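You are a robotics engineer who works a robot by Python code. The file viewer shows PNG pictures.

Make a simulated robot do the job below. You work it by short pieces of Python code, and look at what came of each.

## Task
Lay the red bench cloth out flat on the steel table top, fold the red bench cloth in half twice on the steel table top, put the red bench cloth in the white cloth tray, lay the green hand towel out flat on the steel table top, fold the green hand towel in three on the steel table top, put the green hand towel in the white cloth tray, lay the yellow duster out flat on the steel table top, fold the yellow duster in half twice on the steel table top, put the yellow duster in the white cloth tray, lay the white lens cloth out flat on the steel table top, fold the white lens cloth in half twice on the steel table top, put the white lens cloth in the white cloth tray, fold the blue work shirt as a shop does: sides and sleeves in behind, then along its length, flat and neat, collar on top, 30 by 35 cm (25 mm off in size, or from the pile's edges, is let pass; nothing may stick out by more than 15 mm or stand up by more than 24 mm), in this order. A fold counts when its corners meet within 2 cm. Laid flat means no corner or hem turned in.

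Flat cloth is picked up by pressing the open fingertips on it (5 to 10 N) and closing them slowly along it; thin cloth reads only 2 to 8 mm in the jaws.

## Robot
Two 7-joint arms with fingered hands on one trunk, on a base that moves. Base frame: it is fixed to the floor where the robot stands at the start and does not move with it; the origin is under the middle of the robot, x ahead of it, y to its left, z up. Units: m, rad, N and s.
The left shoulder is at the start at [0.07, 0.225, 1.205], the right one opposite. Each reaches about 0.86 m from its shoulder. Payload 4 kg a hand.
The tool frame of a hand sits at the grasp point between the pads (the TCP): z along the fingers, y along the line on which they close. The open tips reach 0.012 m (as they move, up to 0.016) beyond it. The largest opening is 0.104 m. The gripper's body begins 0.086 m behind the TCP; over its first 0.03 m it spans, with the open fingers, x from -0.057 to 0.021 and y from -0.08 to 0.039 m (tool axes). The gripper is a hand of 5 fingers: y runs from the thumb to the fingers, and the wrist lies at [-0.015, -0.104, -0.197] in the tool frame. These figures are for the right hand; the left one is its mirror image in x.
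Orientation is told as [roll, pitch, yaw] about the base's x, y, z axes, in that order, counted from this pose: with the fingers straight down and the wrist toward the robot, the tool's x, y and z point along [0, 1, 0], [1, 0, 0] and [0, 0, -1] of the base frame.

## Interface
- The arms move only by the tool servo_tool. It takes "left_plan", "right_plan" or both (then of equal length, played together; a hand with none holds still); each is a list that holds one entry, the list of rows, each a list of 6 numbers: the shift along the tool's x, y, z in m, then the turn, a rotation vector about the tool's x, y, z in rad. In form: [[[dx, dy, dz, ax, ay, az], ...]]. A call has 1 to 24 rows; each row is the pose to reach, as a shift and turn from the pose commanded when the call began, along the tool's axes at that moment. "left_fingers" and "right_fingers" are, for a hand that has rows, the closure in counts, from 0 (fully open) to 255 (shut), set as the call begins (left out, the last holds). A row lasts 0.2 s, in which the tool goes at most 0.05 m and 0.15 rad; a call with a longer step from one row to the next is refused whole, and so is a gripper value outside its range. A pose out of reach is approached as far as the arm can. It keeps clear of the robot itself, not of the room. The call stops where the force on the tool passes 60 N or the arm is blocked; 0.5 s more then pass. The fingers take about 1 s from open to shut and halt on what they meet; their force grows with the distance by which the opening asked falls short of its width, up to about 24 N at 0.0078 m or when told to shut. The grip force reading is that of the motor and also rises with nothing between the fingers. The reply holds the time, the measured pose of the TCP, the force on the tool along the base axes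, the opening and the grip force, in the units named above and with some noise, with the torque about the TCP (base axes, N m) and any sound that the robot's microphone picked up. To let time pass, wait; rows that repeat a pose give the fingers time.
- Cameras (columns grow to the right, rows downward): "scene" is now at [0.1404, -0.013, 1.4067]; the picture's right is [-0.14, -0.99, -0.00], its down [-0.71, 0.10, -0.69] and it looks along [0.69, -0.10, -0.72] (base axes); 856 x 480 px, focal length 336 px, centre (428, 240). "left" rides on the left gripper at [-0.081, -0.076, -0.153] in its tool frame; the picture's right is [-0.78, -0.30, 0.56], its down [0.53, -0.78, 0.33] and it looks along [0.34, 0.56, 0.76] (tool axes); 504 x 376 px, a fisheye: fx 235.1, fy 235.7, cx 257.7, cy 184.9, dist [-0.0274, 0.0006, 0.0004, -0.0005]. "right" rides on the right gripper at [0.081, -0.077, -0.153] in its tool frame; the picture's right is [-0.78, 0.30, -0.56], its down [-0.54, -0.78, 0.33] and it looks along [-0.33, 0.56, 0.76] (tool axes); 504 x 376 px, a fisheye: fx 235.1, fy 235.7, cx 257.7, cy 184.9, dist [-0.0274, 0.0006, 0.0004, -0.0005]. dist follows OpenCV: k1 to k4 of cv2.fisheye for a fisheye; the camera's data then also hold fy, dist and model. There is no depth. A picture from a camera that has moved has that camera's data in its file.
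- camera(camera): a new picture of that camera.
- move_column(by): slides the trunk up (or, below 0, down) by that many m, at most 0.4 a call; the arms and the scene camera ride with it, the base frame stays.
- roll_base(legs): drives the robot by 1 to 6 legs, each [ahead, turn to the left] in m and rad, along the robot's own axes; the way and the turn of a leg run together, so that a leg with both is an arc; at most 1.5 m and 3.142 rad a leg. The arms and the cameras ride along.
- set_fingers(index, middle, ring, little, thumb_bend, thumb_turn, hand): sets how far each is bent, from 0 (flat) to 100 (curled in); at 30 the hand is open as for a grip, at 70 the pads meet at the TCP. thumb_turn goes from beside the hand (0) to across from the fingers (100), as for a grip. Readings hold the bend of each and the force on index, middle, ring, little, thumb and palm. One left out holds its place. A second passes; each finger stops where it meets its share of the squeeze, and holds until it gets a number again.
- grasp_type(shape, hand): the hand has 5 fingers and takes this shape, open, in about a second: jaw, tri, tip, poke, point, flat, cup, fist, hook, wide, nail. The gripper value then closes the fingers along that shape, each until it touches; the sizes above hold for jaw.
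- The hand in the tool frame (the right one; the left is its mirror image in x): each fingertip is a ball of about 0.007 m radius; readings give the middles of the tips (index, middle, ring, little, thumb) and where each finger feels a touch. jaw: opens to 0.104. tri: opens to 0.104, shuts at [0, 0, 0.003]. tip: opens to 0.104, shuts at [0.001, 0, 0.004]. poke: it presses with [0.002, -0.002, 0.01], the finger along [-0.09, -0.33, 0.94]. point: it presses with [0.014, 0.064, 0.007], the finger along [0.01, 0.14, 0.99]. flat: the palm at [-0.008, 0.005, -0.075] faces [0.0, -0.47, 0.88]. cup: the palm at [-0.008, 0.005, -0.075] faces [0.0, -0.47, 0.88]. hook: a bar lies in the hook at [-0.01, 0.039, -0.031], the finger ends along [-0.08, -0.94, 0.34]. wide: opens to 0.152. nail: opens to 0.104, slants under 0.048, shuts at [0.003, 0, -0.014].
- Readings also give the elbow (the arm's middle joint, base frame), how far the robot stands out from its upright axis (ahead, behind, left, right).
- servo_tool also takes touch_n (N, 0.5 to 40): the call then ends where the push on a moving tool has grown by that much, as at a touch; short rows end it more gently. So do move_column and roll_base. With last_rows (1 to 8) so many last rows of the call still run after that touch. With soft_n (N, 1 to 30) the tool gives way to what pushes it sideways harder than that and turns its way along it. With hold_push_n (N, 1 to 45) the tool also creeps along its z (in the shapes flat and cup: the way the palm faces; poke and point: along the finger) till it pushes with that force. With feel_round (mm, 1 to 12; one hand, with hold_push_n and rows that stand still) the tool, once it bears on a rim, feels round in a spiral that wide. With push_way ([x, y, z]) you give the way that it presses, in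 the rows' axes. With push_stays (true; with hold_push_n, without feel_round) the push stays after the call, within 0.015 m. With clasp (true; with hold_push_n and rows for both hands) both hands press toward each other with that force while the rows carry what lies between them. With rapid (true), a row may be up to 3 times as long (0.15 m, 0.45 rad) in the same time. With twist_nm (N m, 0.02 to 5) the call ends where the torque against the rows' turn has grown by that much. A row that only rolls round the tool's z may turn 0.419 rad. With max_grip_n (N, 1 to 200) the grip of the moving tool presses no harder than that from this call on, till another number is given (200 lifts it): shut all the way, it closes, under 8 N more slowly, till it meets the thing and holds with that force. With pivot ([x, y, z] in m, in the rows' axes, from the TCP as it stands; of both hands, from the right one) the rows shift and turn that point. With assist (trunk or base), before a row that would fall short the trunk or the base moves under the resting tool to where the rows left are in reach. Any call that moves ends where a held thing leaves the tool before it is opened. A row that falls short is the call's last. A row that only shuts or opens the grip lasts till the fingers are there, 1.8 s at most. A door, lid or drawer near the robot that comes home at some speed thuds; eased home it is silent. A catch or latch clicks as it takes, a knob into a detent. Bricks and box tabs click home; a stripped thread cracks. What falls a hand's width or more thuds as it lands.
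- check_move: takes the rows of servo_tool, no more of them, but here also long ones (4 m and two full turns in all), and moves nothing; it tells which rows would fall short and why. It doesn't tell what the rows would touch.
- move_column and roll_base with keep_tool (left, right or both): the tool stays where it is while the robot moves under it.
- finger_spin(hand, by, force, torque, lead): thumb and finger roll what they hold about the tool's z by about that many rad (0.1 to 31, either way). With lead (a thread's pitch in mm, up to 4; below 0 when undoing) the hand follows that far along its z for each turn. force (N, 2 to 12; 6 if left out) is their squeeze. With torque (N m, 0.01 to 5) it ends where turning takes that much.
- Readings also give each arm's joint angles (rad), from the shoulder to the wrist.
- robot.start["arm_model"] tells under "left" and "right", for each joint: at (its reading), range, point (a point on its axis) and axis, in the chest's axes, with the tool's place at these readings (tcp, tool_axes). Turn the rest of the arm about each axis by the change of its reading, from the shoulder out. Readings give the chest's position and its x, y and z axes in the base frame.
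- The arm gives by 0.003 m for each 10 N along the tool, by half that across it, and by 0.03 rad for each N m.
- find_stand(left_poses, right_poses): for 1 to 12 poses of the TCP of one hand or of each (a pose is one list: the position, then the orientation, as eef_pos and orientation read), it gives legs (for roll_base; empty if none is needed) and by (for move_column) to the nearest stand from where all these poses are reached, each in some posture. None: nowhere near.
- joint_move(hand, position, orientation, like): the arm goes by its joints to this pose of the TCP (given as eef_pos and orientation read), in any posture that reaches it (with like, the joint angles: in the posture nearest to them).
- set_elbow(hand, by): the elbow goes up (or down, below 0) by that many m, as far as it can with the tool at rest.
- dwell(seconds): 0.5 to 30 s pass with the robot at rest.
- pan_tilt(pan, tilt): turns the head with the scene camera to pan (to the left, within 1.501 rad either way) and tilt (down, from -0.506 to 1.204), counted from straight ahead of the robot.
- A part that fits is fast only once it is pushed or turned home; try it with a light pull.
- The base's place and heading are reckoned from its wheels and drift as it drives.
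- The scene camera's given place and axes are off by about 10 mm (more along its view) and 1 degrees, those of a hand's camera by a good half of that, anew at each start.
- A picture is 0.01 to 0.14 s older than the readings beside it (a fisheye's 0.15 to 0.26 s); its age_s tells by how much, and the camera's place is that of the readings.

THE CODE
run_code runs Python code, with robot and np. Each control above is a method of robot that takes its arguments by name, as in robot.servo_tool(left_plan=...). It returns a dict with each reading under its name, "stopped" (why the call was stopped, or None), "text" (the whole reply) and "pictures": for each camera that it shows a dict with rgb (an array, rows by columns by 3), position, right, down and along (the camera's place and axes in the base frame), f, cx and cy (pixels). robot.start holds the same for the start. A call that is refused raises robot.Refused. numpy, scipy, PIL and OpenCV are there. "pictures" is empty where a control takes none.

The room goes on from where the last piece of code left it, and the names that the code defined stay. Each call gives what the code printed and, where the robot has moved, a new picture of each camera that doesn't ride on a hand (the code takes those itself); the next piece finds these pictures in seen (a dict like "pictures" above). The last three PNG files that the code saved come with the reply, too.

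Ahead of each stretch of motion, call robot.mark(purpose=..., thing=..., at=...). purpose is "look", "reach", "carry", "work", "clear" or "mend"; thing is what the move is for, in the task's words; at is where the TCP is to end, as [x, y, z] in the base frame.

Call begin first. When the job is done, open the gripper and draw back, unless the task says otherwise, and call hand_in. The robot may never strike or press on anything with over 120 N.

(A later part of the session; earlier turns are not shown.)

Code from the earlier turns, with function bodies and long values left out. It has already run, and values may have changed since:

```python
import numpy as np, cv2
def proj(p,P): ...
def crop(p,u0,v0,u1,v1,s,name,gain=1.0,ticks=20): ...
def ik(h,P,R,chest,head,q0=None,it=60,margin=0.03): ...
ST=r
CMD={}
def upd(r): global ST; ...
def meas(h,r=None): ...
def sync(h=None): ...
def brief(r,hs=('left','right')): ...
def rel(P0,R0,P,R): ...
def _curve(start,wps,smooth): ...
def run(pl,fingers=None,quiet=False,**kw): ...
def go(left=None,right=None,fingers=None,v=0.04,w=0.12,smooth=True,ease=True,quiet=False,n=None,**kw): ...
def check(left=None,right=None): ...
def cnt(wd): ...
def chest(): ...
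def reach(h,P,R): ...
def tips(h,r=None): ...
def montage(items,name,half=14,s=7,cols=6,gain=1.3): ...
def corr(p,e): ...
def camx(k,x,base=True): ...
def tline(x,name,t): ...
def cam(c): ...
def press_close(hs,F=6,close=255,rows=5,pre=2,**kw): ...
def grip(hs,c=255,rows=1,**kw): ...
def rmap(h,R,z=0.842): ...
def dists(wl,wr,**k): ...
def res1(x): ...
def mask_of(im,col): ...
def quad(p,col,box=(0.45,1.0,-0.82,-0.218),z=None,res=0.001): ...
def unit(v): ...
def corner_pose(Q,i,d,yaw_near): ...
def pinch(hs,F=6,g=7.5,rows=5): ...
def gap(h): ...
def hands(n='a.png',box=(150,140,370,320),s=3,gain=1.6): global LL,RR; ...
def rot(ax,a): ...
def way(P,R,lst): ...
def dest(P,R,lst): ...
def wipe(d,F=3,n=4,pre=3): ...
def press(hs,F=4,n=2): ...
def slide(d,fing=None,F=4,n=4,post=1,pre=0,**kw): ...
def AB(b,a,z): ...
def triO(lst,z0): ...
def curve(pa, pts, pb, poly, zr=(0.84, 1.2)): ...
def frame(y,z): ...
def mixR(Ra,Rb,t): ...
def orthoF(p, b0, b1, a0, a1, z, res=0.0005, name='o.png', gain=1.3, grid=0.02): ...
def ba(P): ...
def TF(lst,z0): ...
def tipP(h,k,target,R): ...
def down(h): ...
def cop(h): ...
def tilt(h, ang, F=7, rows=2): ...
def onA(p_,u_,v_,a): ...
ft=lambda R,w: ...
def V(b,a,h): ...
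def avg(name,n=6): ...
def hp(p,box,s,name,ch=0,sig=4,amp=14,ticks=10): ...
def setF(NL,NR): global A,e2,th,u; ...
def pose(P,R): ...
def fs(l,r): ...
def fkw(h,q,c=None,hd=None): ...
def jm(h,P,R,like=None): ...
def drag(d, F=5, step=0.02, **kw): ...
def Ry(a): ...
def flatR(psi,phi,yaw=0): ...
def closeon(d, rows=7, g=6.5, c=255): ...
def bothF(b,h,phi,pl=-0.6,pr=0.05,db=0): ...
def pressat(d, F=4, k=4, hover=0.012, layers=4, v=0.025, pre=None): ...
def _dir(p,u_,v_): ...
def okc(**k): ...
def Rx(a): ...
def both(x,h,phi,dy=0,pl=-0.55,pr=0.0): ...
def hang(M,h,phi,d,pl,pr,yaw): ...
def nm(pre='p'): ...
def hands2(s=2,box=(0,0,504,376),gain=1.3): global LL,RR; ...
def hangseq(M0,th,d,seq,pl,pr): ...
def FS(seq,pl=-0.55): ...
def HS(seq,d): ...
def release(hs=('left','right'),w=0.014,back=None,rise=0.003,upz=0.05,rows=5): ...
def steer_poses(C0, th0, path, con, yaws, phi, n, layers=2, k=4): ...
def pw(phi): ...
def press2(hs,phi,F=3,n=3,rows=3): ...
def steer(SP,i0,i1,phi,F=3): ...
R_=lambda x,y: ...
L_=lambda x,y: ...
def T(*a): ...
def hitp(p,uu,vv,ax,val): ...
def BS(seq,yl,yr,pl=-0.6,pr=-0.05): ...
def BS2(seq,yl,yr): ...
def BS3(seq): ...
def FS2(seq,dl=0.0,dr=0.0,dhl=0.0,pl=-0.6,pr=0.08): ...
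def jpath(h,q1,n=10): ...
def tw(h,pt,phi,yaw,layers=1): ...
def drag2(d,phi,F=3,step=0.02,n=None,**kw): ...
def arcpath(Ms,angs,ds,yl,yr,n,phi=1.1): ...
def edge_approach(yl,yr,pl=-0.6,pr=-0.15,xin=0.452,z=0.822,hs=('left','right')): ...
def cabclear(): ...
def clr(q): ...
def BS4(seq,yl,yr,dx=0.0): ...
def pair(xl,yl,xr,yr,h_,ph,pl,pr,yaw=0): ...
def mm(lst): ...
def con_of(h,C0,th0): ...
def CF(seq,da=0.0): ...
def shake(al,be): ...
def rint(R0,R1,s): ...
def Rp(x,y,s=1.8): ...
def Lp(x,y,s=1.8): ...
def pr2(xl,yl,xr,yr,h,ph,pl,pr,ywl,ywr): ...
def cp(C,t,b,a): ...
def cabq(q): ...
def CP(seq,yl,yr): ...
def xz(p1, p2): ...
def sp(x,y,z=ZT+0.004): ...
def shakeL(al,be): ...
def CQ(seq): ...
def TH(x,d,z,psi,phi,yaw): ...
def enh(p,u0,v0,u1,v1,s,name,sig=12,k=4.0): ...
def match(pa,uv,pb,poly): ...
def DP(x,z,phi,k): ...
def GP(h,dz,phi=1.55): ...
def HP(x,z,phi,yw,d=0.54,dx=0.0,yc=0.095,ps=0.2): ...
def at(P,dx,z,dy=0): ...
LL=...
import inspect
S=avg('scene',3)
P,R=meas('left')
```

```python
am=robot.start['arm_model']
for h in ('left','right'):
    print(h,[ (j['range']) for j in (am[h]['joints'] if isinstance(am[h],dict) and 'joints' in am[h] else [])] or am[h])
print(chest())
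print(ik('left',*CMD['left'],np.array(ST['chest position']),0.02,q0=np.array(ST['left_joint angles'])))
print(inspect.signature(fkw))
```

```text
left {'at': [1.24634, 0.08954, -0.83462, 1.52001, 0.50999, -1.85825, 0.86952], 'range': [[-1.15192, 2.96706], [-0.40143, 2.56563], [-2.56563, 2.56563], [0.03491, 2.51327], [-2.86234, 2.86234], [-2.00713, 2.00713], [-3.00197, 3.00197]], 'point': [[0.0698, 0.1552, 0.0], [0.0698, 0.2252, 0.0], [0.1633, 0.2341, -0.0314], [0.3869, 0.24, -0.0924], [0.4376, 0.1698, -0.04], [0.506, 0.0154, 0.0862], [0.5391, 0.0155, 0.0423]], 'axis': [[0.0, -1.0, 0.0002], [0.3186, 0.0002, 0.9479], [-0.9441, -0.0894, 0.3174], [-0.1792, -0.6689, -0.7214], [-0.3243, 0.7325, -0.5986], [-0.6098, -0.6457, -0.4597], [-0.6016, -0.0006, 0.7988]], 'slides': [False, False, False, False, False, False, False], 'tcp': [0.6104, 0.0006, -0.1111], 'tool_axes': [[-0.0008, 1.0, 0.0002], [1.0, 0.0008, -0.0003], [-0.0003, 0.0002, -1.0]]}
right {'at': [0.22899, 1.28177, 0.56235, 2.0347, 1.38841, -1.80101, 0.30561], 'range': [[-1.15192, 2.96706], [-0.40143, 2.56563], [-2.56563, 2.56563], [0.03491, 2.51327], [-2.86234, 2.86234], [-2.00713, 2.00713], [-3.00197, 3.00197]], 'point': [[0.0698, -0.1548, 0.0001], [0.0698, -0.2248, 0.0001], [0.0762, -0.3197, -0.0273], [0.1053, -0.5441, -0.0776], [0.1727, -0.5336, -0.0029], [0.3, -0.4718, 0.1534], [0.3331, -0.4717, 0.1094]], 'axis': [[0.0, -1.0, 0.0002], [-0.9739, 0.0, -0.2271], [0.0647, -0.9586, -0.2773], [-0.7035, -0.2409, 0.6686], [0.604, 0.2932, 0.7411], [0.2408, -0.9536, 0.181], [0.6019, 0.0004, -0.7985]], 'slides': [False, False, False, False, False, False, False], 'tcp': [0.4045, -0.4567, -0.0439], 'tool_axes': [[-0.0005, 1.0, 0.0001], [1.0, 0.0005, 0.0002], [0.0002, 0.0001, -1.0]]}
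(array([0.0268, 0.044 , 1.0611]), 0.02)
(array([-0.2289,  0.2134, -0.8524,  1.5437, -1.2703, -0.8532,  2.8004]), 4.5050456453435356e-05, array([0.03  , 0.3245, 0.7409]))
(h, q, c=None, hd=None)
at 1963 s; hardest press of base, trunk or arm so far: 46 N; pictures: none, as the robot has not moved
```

```python
def pathik(h,poses,c,hd,q0,n=6):
    q=np.array(q0); worst=0; qs=[]
    for (P0,R0),(P1,R1) in zip(poses[:-1],poses[1:]):
        for s in np.linspace(0,1,n+1)[1:]:
            q,e,el=ik(h,P0+(P1-P0)*s,rint(R0,R1,s),c,hd,q0=q); worst=max(worst,e)
        qs.append((np.round(q,2),round(float(e),4),np.round(el,2)))
    return worst,qs
A_=lambda *a: np.array(a,float)
SL=lambda psi,be: shakeL(np.pi/2-np.radians(psi),be)
qL=np.array(ST['left_joint angles']); qR=np.array(ST['right_joint angles'])
c0=np.array(ST['chest position'])
for psi,be in ((70,0.8),(90,0.8),(90,1.0),(90,1.2),(70,1.2)):
    w,qs=pathik('left',[CMD['left'],(A_(0.39,0.14,0.68),SL((51+psi)/2,(0.6+be)/2)),(A_(0.385,0.17,0.85),SL(psi,be))],c0,0.02,qL)
    print(psi,be,round(w,4),qs)
print()
for bx,by,hd in ((0.2,0.08,0.3),(0.2,0.12,0.3),(0.2,0.08,0.5),(0.22,0.12,0.5),(0.2,0.06,0.1)):
    for cz in (1.2,1.28):
        c=A_(bx,by,cz); out=[]
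        for psi,be in ((90,0.9),(110,0.9),(110,1.2),(130,1.0),(130,1.4)):
            q,e,el=ik('left',A_(0.77,0.34,0.875),SL(psi,be),c,hd,q0=A_(0.8,0.3,-0.6,1.3,-0.3,-1.5,2.4),it=120); out.append((psi,be,round(float(e),3),np.round(q[4:],1).tolist()))
        q,e,el=ik('right',A_(0.88,0.38,0.875),flatR(0,1.3,0.9),c,hd,q0=A_(1.0,0.1,0.3,0.9,0,-1.0,0.4),it=120)
        print(bx,by,hd,cz,out,'R',round(float(e),3))
```

```text
70 0.8 0.0334 [(array([-0.4 ,  0.27, -0.77,  2.22, -1.  , -1.22,  2.22]), 0.0001, array([-0.02,  0.34,  0.76])), (array([-0.15, -0.14, -0.87,  2.48, -1.21, -1.79,  1.59]), 0.0334, array([0.06, 0.21, 0.74]))]
90 0.8 0.0001 [(array([-0.42,  0.13, -0.77,  2.16, -1.14, -1.32,  2.27]), 0.0001, array([-0.03,  0.3 ,  0.75])), (array([-0.24, -0.33, -0.86,  2.42, -1.49, -1.78,  1.69]), 0.0001, array([0.03, 0.15, 0.76]))]
90 1.0 0.0075 [(array([-0.39,  0.09, -0.77,  2.18, -1.08, -1.4 ,  2.13]), 0.0001, array([-0.02,  0.28,  0.75])), (array([-0.09, -0.37, -0.8 ,  2.4 , -1.46, -1.98,  1.47]), 0.0075, array([0.08, 0.14, 0.76]))]
90 1.2 0.0445 [(array([-0.36,  0.05, -0.76,  2.19, -1.03, -1.49,  2.  ]), 0.0001, array([-0.01,  0.27,  0.75])), (array([-0.11, -0.37, -0.72,  2.39, -1.42, -1.98,  1.36]), 0.0445, array([0.08, 0.14, 0.76]))]
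70 1.2 0.0141 [(array([-0.34,  0.18, -0.76,  2.26, -0.88, -1.42,  1.94]), 0.0001, array([-0.  ,  0.32,  0.75])), (array([-0.06, -0.37, -0.71,  2.48, -1.27, -1.98,  1.04]), 0.0141, array([0.09, 0.14, 0.76]))]

0.2 0.08 0.3 1.2 [(90, 0.9, 0.0, [-0.3, -1.7, 2.2]), (110, 0.9, 0.0, [-0.4, -1.9, 2.4]), (110, 1.2, 0.0, [-0.5, -2.0, 2.1]), (130, 1.0, 0.0, [-0.8, -2.0, 2.5]), (130, 1.4, 0.015, [-0.5, -2.0, 2.4])] R 0.0
0.2 0.08 0.3 1.28 [(90, 0.9, 0.0, [-0.4, -1.5, 2.3]), (110, 0.9, 0.0, [-0.5, -1.7, 2.6]), (110, 1.2, 0.0, [-0.3, -1.8, 2.3]), (130, 1.0, 0.0, [-0.4, -1.8, 2.7]), (130, 1.4, 0.001, [-0.1, -1.7, 2.5])] R 0.0
0.2 0.12 0.3 1.2 [(90, 0.9, 0.0, [-0.4, -1.8, 2.2]), (110, 0.9, 0.0, [-0.5, -1.9, 2.5]), (110, 1.2, 0.0, [-0.6, -2.0, 2.1]), (130, 1.0, 0.013, [-0.7, -2.0, 2.6]), (130, 1.4, 0.0, [0.8, -2.0, 2.7])] R 0.0
0.2 0.12 0.3 1.28 [(90, 0.9, 0.0, [-0.4, -1.6, 2.4]), (110, 0.9, 0.0, [-0.5, -1.8, 2.6]), (110, 1.2, 0.0, [-0.3, -1.8, 2.4]), (130, 1.0, 0.0, [-0.4, -1.8, 2.8]), (130, 1.4, 0.007, [0.7, -1.8, 2.7])] R 0.0
0.2 0.08 0.5 1.2 [(90, 0.9, 0.0, [-0.3, -1.6, 2.2]), (110, 0.9, 0.0, [-0.4, -1.8, 2.4]), (110, 1.2, 0.0, [-0.3, -1.9, 2.3]), (130, 1.0, 0.007, [0.6, -1.9, 3.0]), (130, 1.4, 0.028, [0.9, -1.9, 2.7])] R 0.0
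0.2 0.08 0.5 1.28 [(90, 0.9, 0.0, [-0.4, -1.4, 2.3]), (110, 0.9, 0.0, [-0.5, -1.6, 2.6]), (110, 1.2, 0.0, [-0.1, -1.7, 2.4]), (130, 1.0, 0.023, [0.5, -1.7, 3.0]), (130, 1.4, 0.042, [0.8, -1.7, 2.7])] R 0.0
0.22 0.12 0.5 1.2 [(90, 0.9, 0.0, [-0.4, -1.7, 2.2]), (110, 0.9, 0.0, [-0.5, -1.9, 2.5]), (110, 1.2, 0.0, [-0.2, -2.0, 2.3]), (130, 1.0, 0.012, [0.4, -2.0, 3.0]), (130, 1.4, 0.024, [1.0, -1.9, 2.8])] R 0.0
0.22 0.12 0.5 1.28 [(90, 0.9, 0.0, [-0.4, -1.5, 2.3]), (110, 0.9, 0.0, [-0.5, -1.7, 2.6]), (110, 1.2, 0.0, [-0.0, -1.8, 2.5]), (130, 1.0, 0.025, [0.3, -1.8, 3.0]), (130, 1.4, 0.038, [0.8, -1.8, 2.8])] R 0.0
0.2 0.06 0.1 1.2 [(90, 0.9, 0.0, [-0.3, -1.8, 2.2]), (110, 0.9, 0.0, [-0.5, -2.0, 2.4]), (110, 1.2, 0.0, [-0.7, -2.0, 1.9]), (130, 1.0, 0.0, [-1.0, -2.0, 2.3]), (130, 1.4, 0.004, [-1.1, -2.0, 2.0])] R 0.03
0.2 0.06 0.1 1.28 [(90, 0.9, 0.0, [-0.3, -1.6, 2.4]), (110, 0.9, 0.0, [-0.4, -1.8, 2.5]), (110, 1.2, 0.0, [-0.2, -1.9, 2.3]), (130, 1.0, 0.0, [-0.5, -2.0, 2.7]), (130, 1.4, 0.0, [-0.7, -2.0, 2.3])] R 0.052
at 1963 s; hardest press of base, trunk or arm so far: 46 N; pictures: none, as the robot has not moved
```

```python
L1=[(A_(0.405,0.11,0.58),SL(58,0.62)),(A_(0.395,0.15,0.67),SL(70,0.7))]
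R1=[(A_(0.50,0.0,0.98),flatR(0,0.15,0.45)),(A_(0.63,-0.06,1.01),flatR(0,0.5,0.4))]
print(okc(left=L1,right=R1))
wL,qsL=pathik('left',[CMD['left']]+L1,c0,0.02,qL); wR,qsR=pathik('right',[CMD['right']]+R1,c0,0.02,qR); print(wL,qsL,wR,qsR)
c1=c0+A_(0,0,0.19); dz=A_(0,0,0.19)
L2=[(A_(0.40,0.16,0.94),SL(80,0.7)),(A_(0.47,0.19,1.09),SL(90,0.7)),(A_(0.55,0.24,1.13),SL(100,0.75)),(A_(0.63,0.28,1.09),SL(110,0.85))]
R2=[(A_(0.66,-0.08,1.21),flatR(0,0.9,0.4))]
print(pathik('left',[(L1[-1][0]+dz,L1[-1][1])]+L2,c1,0.02,qsL[-1][0]))
print(pathik('right',[(R1[-1][0]+dz,R1[-1][1])]+R2,c1,0.02,qsR[-1][0]))
SA=A_(0.59,-0.195,0.845);AA=A_(0.535,0.06,0.845);SB=A_(0.86,-0.19,0.848);AB=A_(0.82,0.03,0.848)
for P,_ in L2: print('A',P,np.linalg.norm(P-SA).round(3),np.linalg.norm(P-AA).round(3))
for P in [CMD['right'][0],R1[0][0],R1[1][0],R1[1][0]+dz,R2[0][0]]: print('B',P,np.linalg.norm(P-SB).round(3),np.linalg.norm(P-AB).round(3))
```

```text
True
5.617953018199697e-05 [(array([-0.33,  0.24, -0.8 ,  1.81, -1.17, -1.  ,  2.61]), 0.0, array([-0.  ,  0.33,  0.75])), (array([-0.41,  0.17, -0.75,  2.15, -1.1 , -1.29,  2.29]), 0.0, array([-0.03,  0.31,  0.75]))] 0.0001222989166924238 [(array([-0.13,  0.08, -0.33,  2.38,  0.41, -0.17, -0.33]), 0.0001, array([ 0.08, -0.2 ,  0.73])), (array([ 0.39,  0.04, -0.07,  2.18,  0.43, -0.87, -0.17]), 0.0, array([ 0.25, -0.19,  0.76]))]
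(0.00025786946249720306, [(array([-0.36, -0.01, -0.78,  2.29, -1.22, -1.51,  2.1 ]), 0.0, array([-0.01,  0.25,  0.94])), (array([ 0.1 , -0.37, -0.63,  2.33, -1.32, -1.78,  1.58]), 0.0003, array([0.14, 0.14, 0.95])), (array([ 0.49, -0.37, -0.34,  2.07, -1.25, -1.9 ,  1.54]), 0.0, array([0.25, 0.15, 0.99])), (array([ 0.67, -0.34, -0.12,  1.66, -1.2 , -1.85,  1.75]), 0.0, array([0.3 , 0.16, 1.02]))])
(3.290580363646145e-05, [(array([ 0.75,  0.1 , -0.07,  2.  ,  0.42, -1.41, -0.05]), 0.0, array([ 0.34, -0.21,  1.02]))])
A [0.4  0.16 0.94] 0.414 0.193
A [0.47 0.19 1.09] 0.472 0.285
A [0.55 0.24 1.13] 0.522 0.337
A [0.63 0.28 1.09] 0.536 0.343
B [0.4387 0.0228 0.8902] 0.474 0.384
B [0.5  0.   0.98] 0.428 0.347
B [ 0.63 -0.06  1.01] 0.31 0.265
B [ 0.63 -0.06  1.2 ] 0.44 0.41
B [ 0.66 -0.08  1.21] 0.428 0.411
at 1963 s; hardest press of base, trunk or arm so far: 46 N; pictures: scene
```

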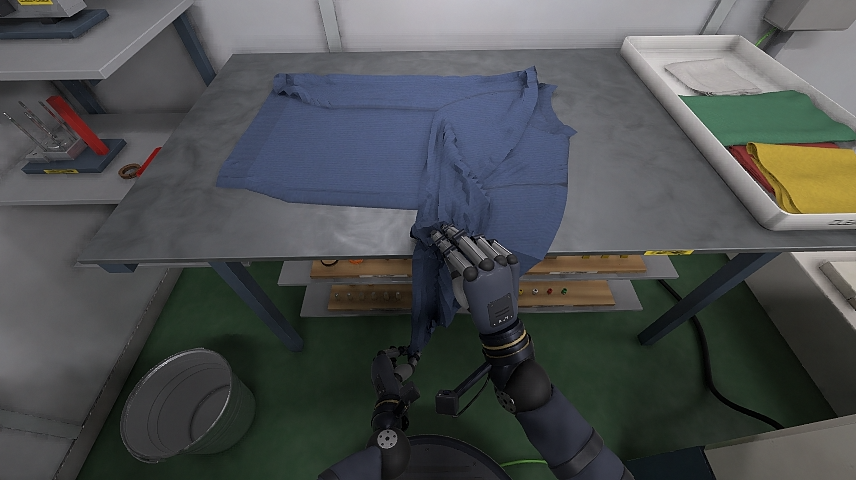

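```python
L1=[(A_(0.40,0.11,0.58),SL(58,0.62)),(A_(0.385,0.15,0.67),SL(70,0.7))]
R1=[(A_(0.50,0.0,0.98),flatR(0,0.15,0.45)),(A_(0.64,-0.06,1.01),flatR(0,0.55,0.4))]
robot.mark(purpose='work',thing='blue work shirt (lift both sleeves)',at=[0.385,0.15,0.86])
if okc(left=L1,right=R1):
    go(left=L1,right=R1,v=0.03,w=0.1)
    r=upd(robot.move_column(by=0.19)); sync(); brief(r)
    print(gap('left'),gap('right'),chest())
hands2(s=1.8)
```

```text
left p [0.3846, 0.1494, 0.6686] o [-0.871, -0.002, 1.222] F [0.4, 0.2, 0.3] w 0.0002 gf 12.3 ff [0.0, 0.0, 0.0, 0.0, 0.1, 0.0] el [-0.0222, 0.323, 0.7545]
right p [0.6409, -0.0587, 1.0112] o [-0.005, -1.02, 0.403] F [-1.4, 0.2, 0.0] w 0.0 gf 12.0 ff [0.0, 0.1, 0.1, 0.0, 0.1, 0.0] el [0.2699, -0.2566, 0.7853]
t 1966.0 stopped None 
left p [0.3863, 0.149, 0.8578] o [-0.874, -0.005, 1.22] F [0.0, 0.1, -0.7] w 0.0002 gf 11.7 ff [0.1, 0.0, 0.0, 0.0, 0.0, 0.1] el [-0.0204, 0.3259, 0.9414]
right p [0.641, -0.0599, 1.1993] o [-0.006, -1.019, 0.402] F [-0.7, 0.1, -0.3] w 0.0 gf 11.7 ff [0.0, 0.0, 0.1, 0.0, 0.1, 0.0] el [0.2699, -0.2587, 0.9761]
t 1969.2 stopped None 
[0.0153, 0.0152] [0.0135, 0.0121] (array([0.0263, 0.0438, 1.2505]), 0.02)
at 1970 s; hardest press of base, trunk or arm so far: 46 N; pictures: scene, h627.png
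```

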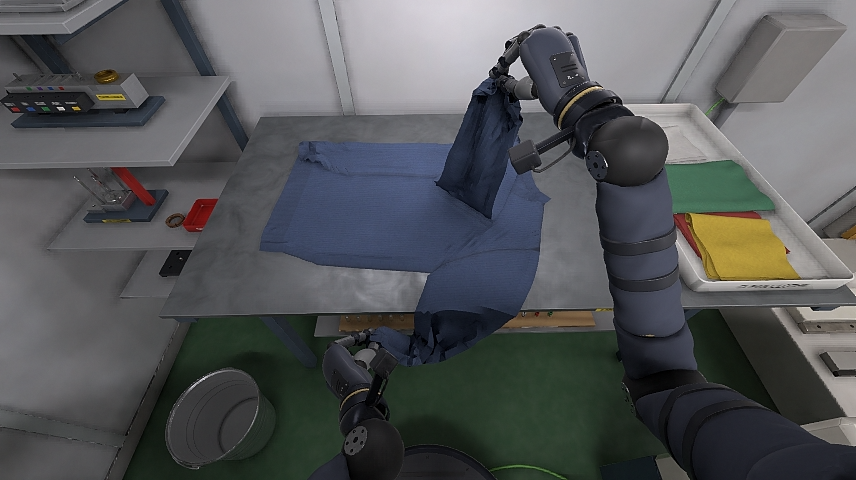

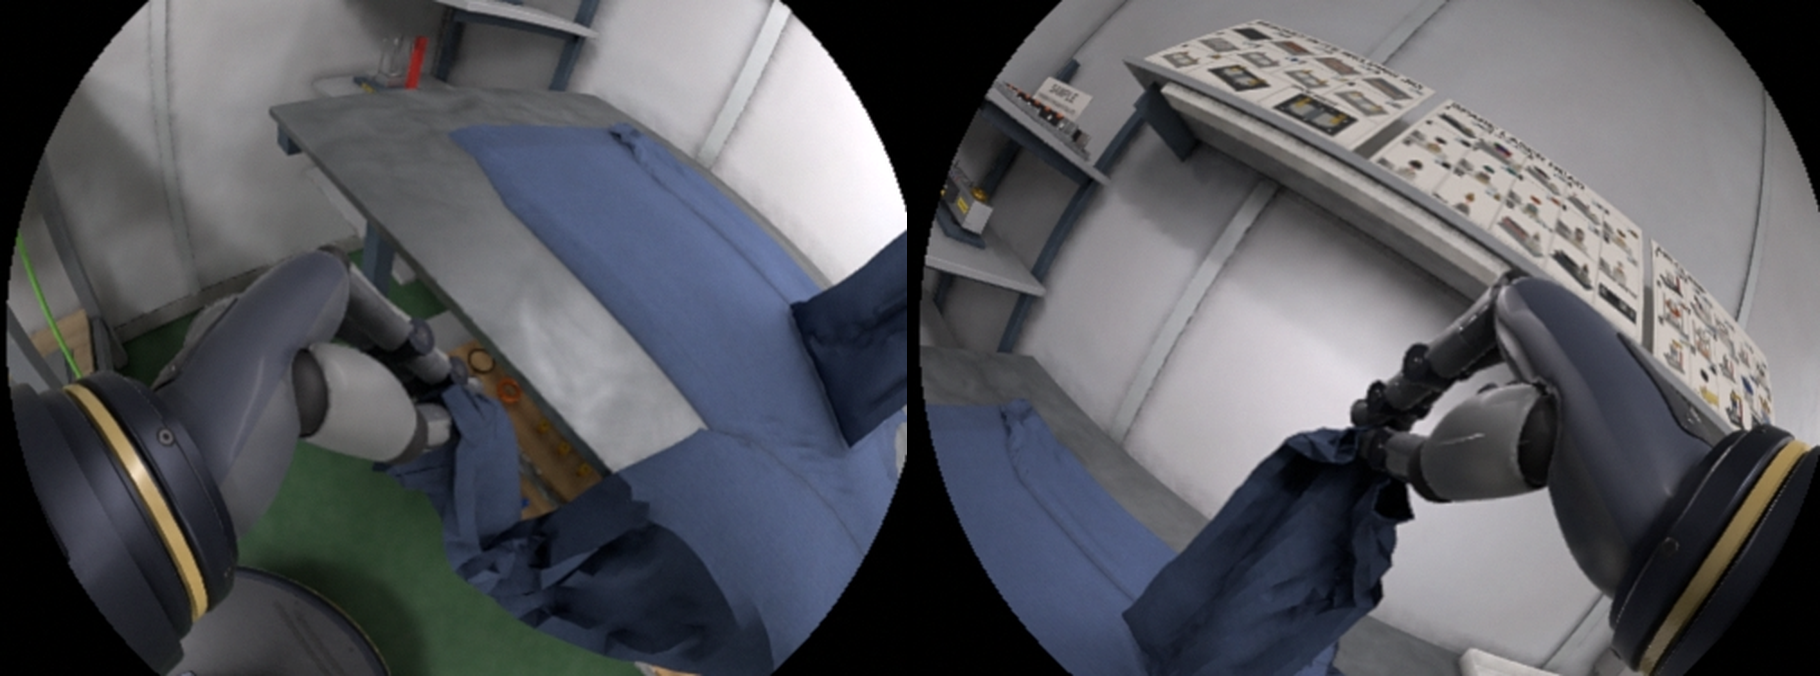

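```python
L2=[(A_(0.39,0.16,0.96),SL(78,0.72)),(A_(0.45,0.18,1.10),SL(88,0.75)),(A_(0.53,0.22,1.14),SL(98,0.8))]
R2=[(A_(0.65,-0.07,1.205),flatR(0,0.7,0.4)),(A_(0.66,-0.08,1.21),flatR(0,0.85,0.4)),(A_(0.665,-0.09,1.21),flatR(0,0.95,0.4))]
robot.mark(purpose='work',thing='blue work shirt (fold near sleeve onto the back)',at=[0.77,0.34,0.875])
if okc(left=L2,right=R2): go(left=L2,right=R2,v=0.03,w=0.1)
else: check(left=L2,right=R2)
print(gap('left'),gap('right'),ST['left_joint angles'])
hands2(s=1.8)
S=avg('scene',3); crop(S,200,0,700,420,3,nm('c'),gain=1.8,ticks=20)
```

```text
left hand would fall short: row 1, 2, 3 (row 1: the arm would meet the robot's body; short by 0.011 m and 0.017 rad; the last pose is in reach with the trunk moved by -0.05 m; with assist the robot looks for a place from which the rows are in reach)
left fingertips at the last pose, as now bent (base frame): [[0.537, 0.223, 1.143], [0.525, 0.223, 1.13], [0.467, 0.209, 1.169], [0.455, 0.205, 1.165], [0.532, 0.211, 1.135]]
right fingertips at the last pose, as now bent (base frame): [[0.663, -0.078, 1.209], [0.67, -0.093, 1.208], [0.635, -0.128, 1.263], [0.636, -0.14, 1.266], [0.659, -0.089, 1.203]]
[0.0153, 0.0152] [0.0135, 0.0121] [-0.391, 0.218, -0.806, 2.149, -1.11, -1.342, 2.347]
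at 1971 s; hardest press of base, trunk or arm so far: 46 N; pictures: scene, h628.png, c629.png
```

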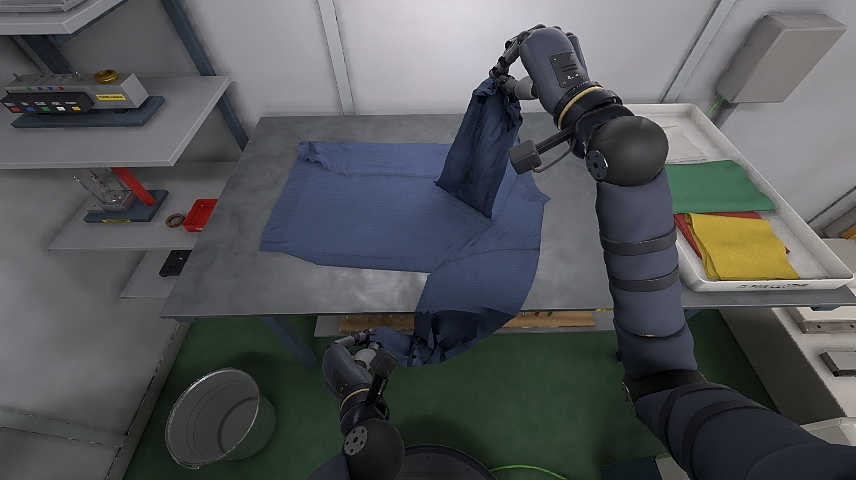

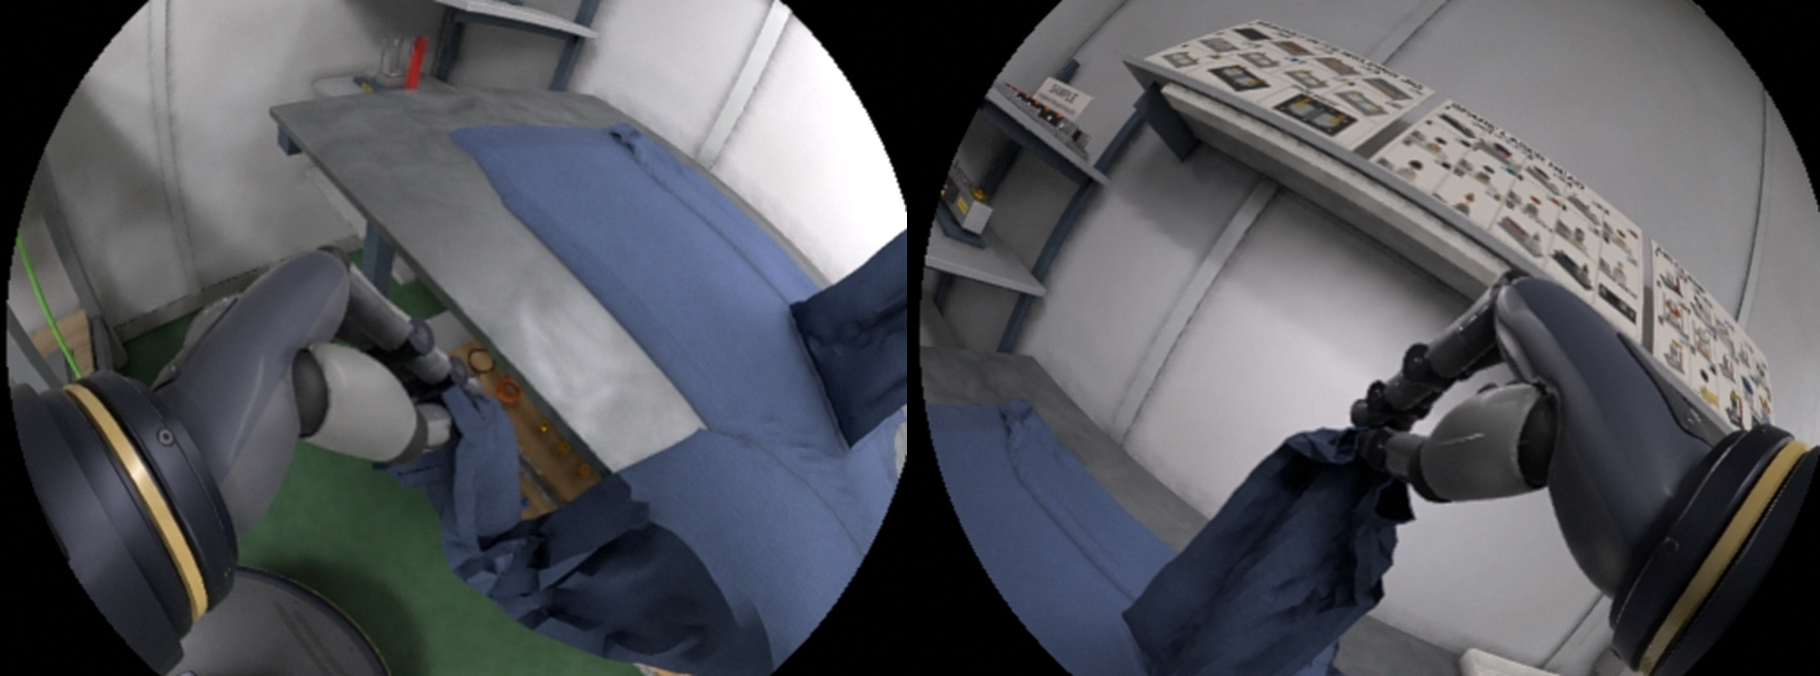

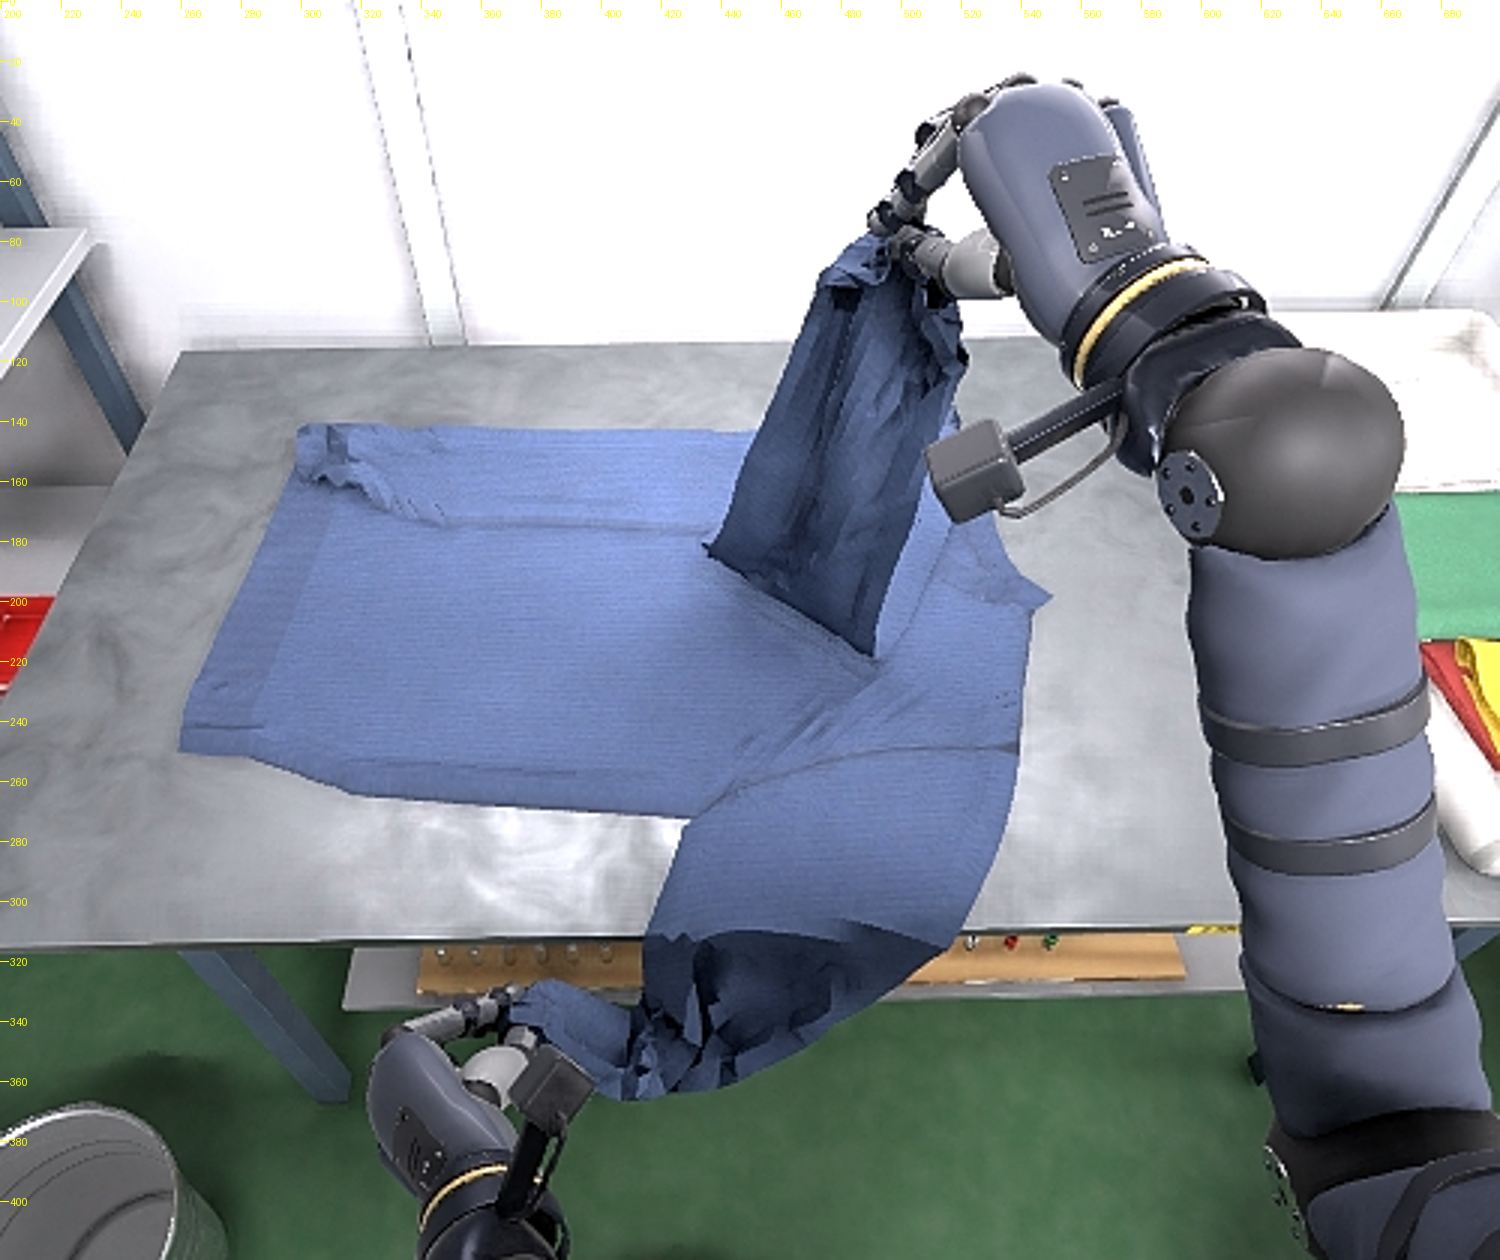

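```python
import io,contextlib
def why(**k):
    with contextlib.redirect_stdout(io.StringIO()): r=check(**k)
    return [l[:230] for l in r['text'].split('\n') if 'short' in l]
for tag,L2 in {
 'a':[(A_(0.40,0.17,0.95),SL(70,0.55)),(A_(0.47,0.20,1.08),SL(75,0.45)),(A_(0.55,0.24,1.13),SL(85,0.5)),(A_(0.63,0.28,1.09),SL(100,0.65))],
 'b':[(A_(0.40,0.18,0.93),SL(62,0.6)),(A_(0.48,0.21,1.06),SL(62,0.55)),(A_(0.56,0.25,1.12),SL(75,0.55)),(A_(0.63,0.28,1.09),SL(90,0.65))],
 'c':[(A_(0.41,0.19,0.93),SL(55,0.7)),(A_(0.48,0.21,1.06),SL(50,0.8)),(A_(0.56,0.25,1.12),SL(60,0.9)),(A_(0.63,0.28,1.09),SL(80,0.9))],
 'd':[(A_(0.41,0.19,0.93),SL(65,0.45)),(A_(0.48,0.21,1.06),SL(70,0.3)),(A_(0.56,0.25,1.12),SL(80,0.3)),(A_(0.63,0.28,1.09),SL(95,0.5))],
 }.items(): print(tag,why(left=L2))
```

```text
a []
b ['left hand would fall short: row 2, 3 (row 2: joint 4 at its end (1 is at the shoulder); short by 0.088 m and 0.017 rad; another posture of the arm reaches the last pose; with assist the robot looks for a place from which the rows ']
c ['left hand would fall short: row 2, 3 (row 2: joint 4 at its end (1 is at the shoulder); short by 0.121 m and 0.105 rad; another posture of the arm reaches the last pose; with assist the robot looks for a place from which the rows ']
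d []
at 1971 s; hardest press of base, trunk or arm so far: 46 N; pictures: scene
```

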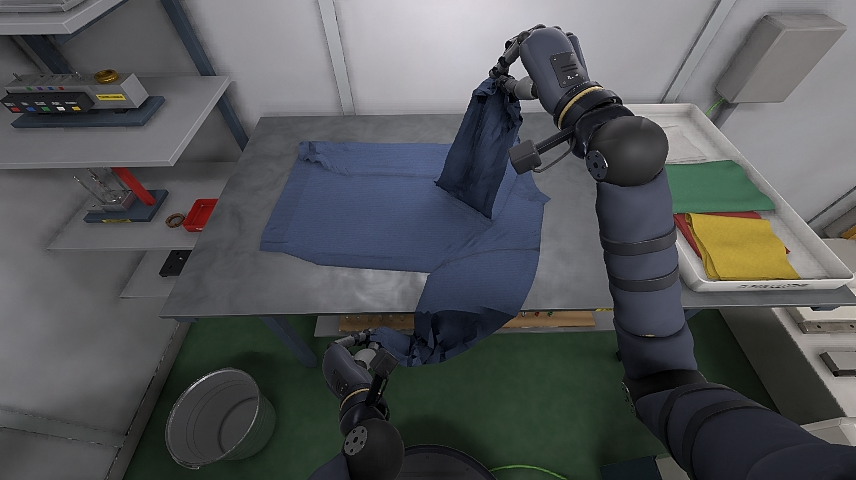

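```python
L2=[(A_(0.40,0.17,0.95),SL(70,0.55)),(A_(0.47,0.20,1.08),SL(75,0.45)),(A_(0.55,0.23,1.135),SL(87,0.52))]
R2=[(A_(0.65,-0.07,1.205),flatR(0,0.7,0.4)),(A_(0.66,-0.08,1.21),flatR(0,0.85,0.4)),(A_(0.665,-0.09,1.21),flatR(0,0.95,0.4))]
if okc(left=L2,right=R2): go(left=L2,right=R2,v=0.03,w=0.1)
else: print(why(left=L2,right=R2))
print(gap('left'),gap('right'),ST['left_joint angles'])
hands2(s=1.8)
S=avg('scene',3); crop(S,200,0,700,420,3,nm('c'),gain=1.8,ticks=20)
```

```text
SHORT left 0.1555 0.232
SHORT right 0.0167 0.139
left p [0.4377, 0.1881, 1.036] o [-1.082, -0.002, 1.289] F [0.3, 0.0, -0.9] w 0.0002 gf 11.8 ff [0.0, 0.0, 0.0, 0.1, 0.0, 0.0] el [0.1708, 0.398, 0.9572]
right p [0.6561, -0.0759, 1.2099] o [0.006, -0.76, 0.395] F [0.5, 0.6, 0.4] w 0.0 gf 12.2 ff [0.0, 0.0, 0.0, 0.1, 0.1, 0.0] el [0.3257, -0.2752, 1.0284]
t 1973.8 stopped None 
[0.0153, 0.0152] [0.0135, 0.0121] [0.239, 0.445, -1.08, 2.508, -0.846, -1.955, 2.327]
at 1975 s; hardest press of base, trunk or arm so far: 46 N; pictures: scene, h630.png, c631.png
```

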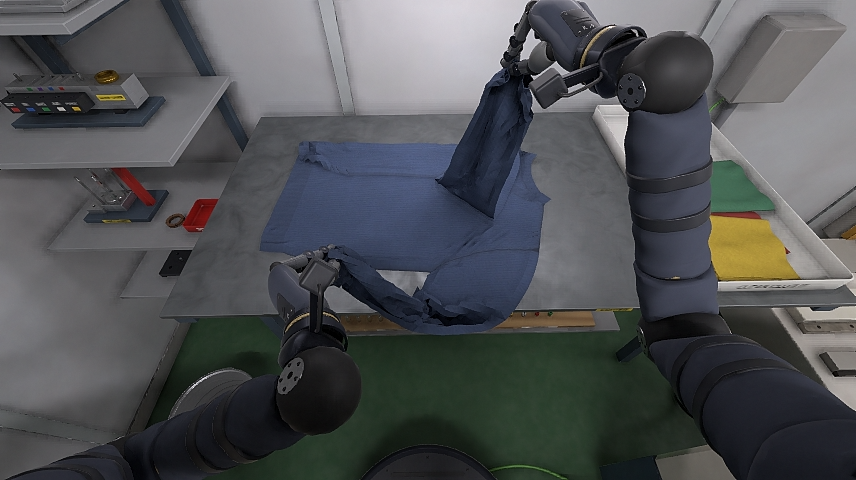

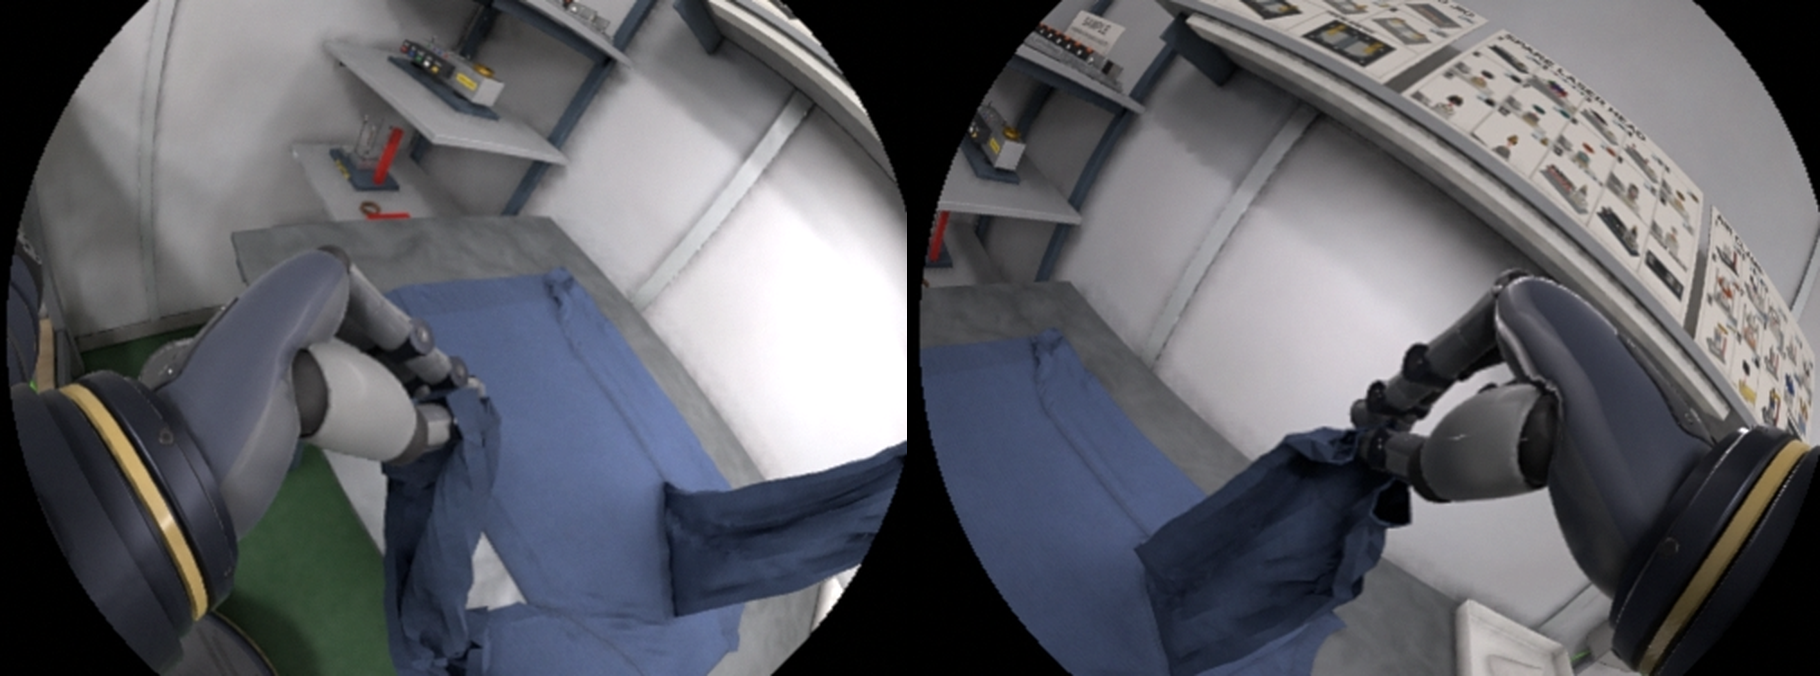

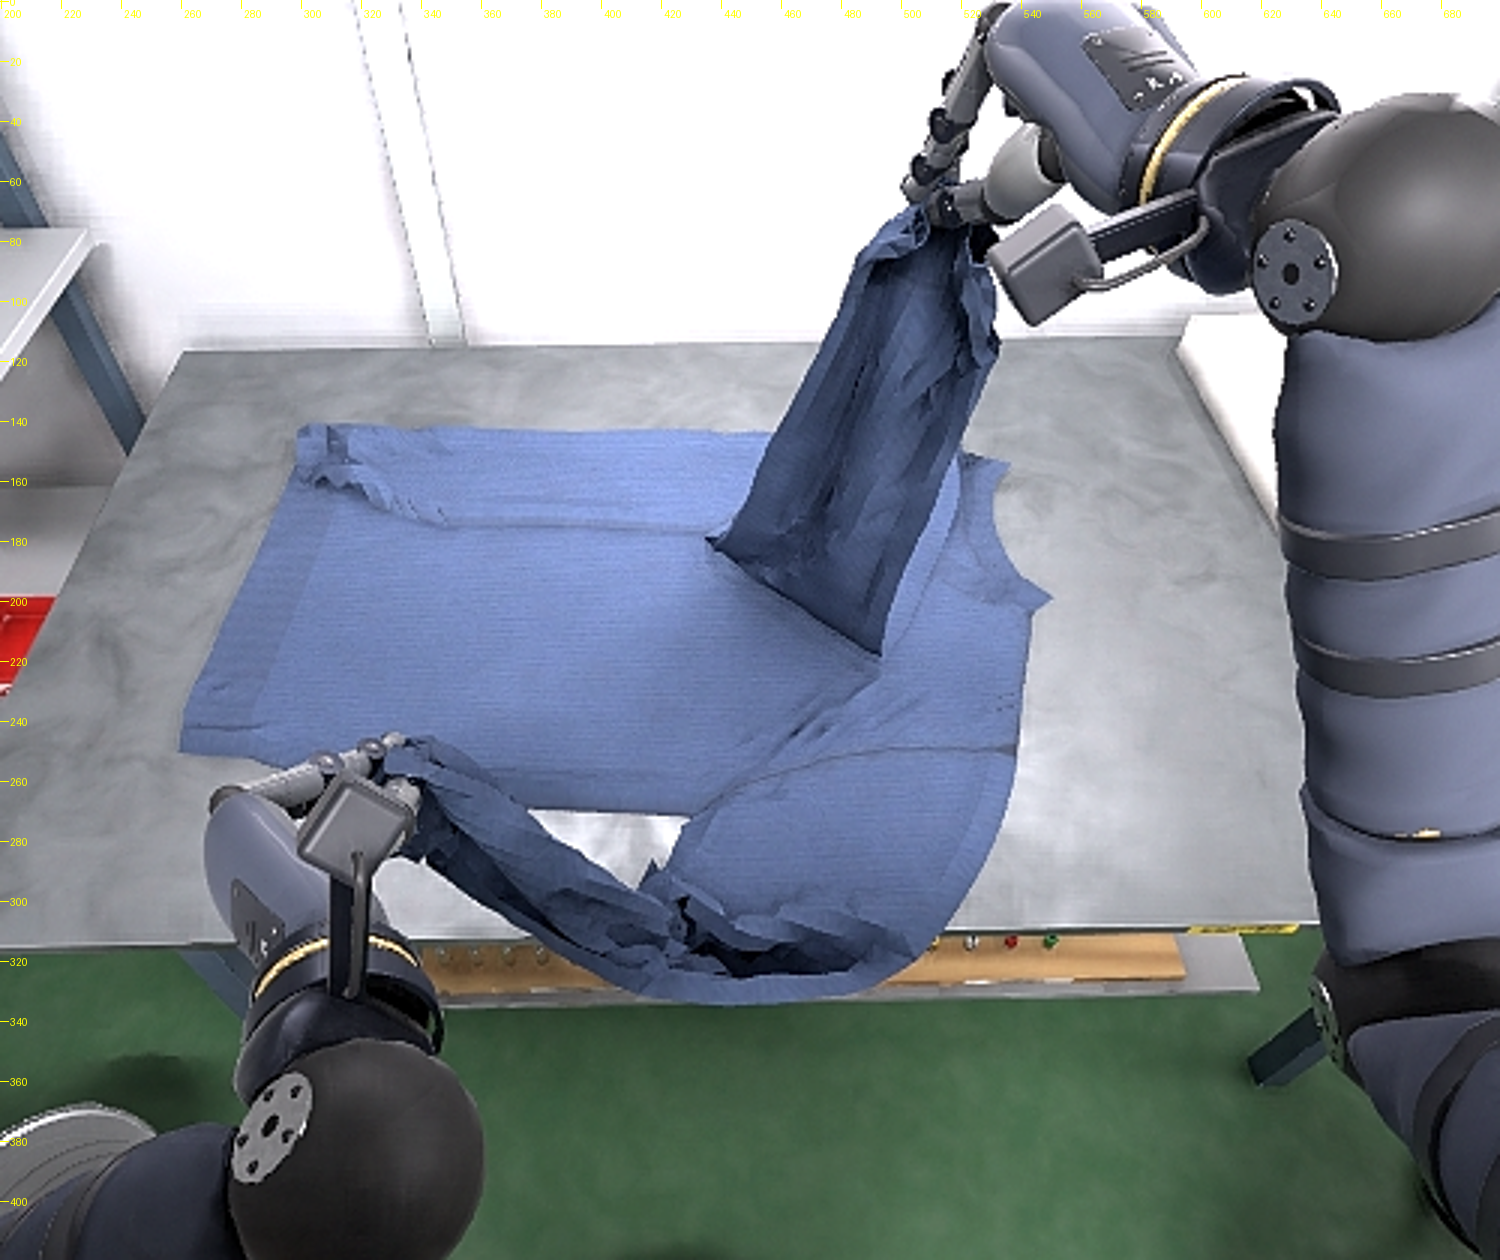

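```python
sync()
L2=[(A_(0.51,0.20,1.07),SL(80,0.48)),(A_(0.565,0.215,1.14),SL(95,0.58))]
print(why(left=L2))
if okc(left=L2): go(left=L2,v=0.03,w=0.1)
print(gap('left'),gap('right'),ST['left_joint angles'])
hands2(s=1.8)
S=avg('scene',3); crop(S,200,0,700,420,3,nm('c'),gain=1.8,ticks=20)
```

```text
[]
left p [0.567, 0.216, 1.141] o [-0.991, 0.004, 1.654] F [0.0, 0.0, -1.2] w 0.0002 gf 11.5 ff [0.0, 0.0, 0.0, 0.0, 0.0, 0.0] el [0.28, 0.2278, 0.9818]
t 1976.8 stopped None 
[0.0145, 0.0152] [0.0135, 0.0121] [0.56, -0.106, -0.564, 2.093, -1.004, -2.012, 1.815]
at 1979 s; hardest press of base, trunk or arm so far: 46 N; pictures: scene, h632.png, c633.png
```

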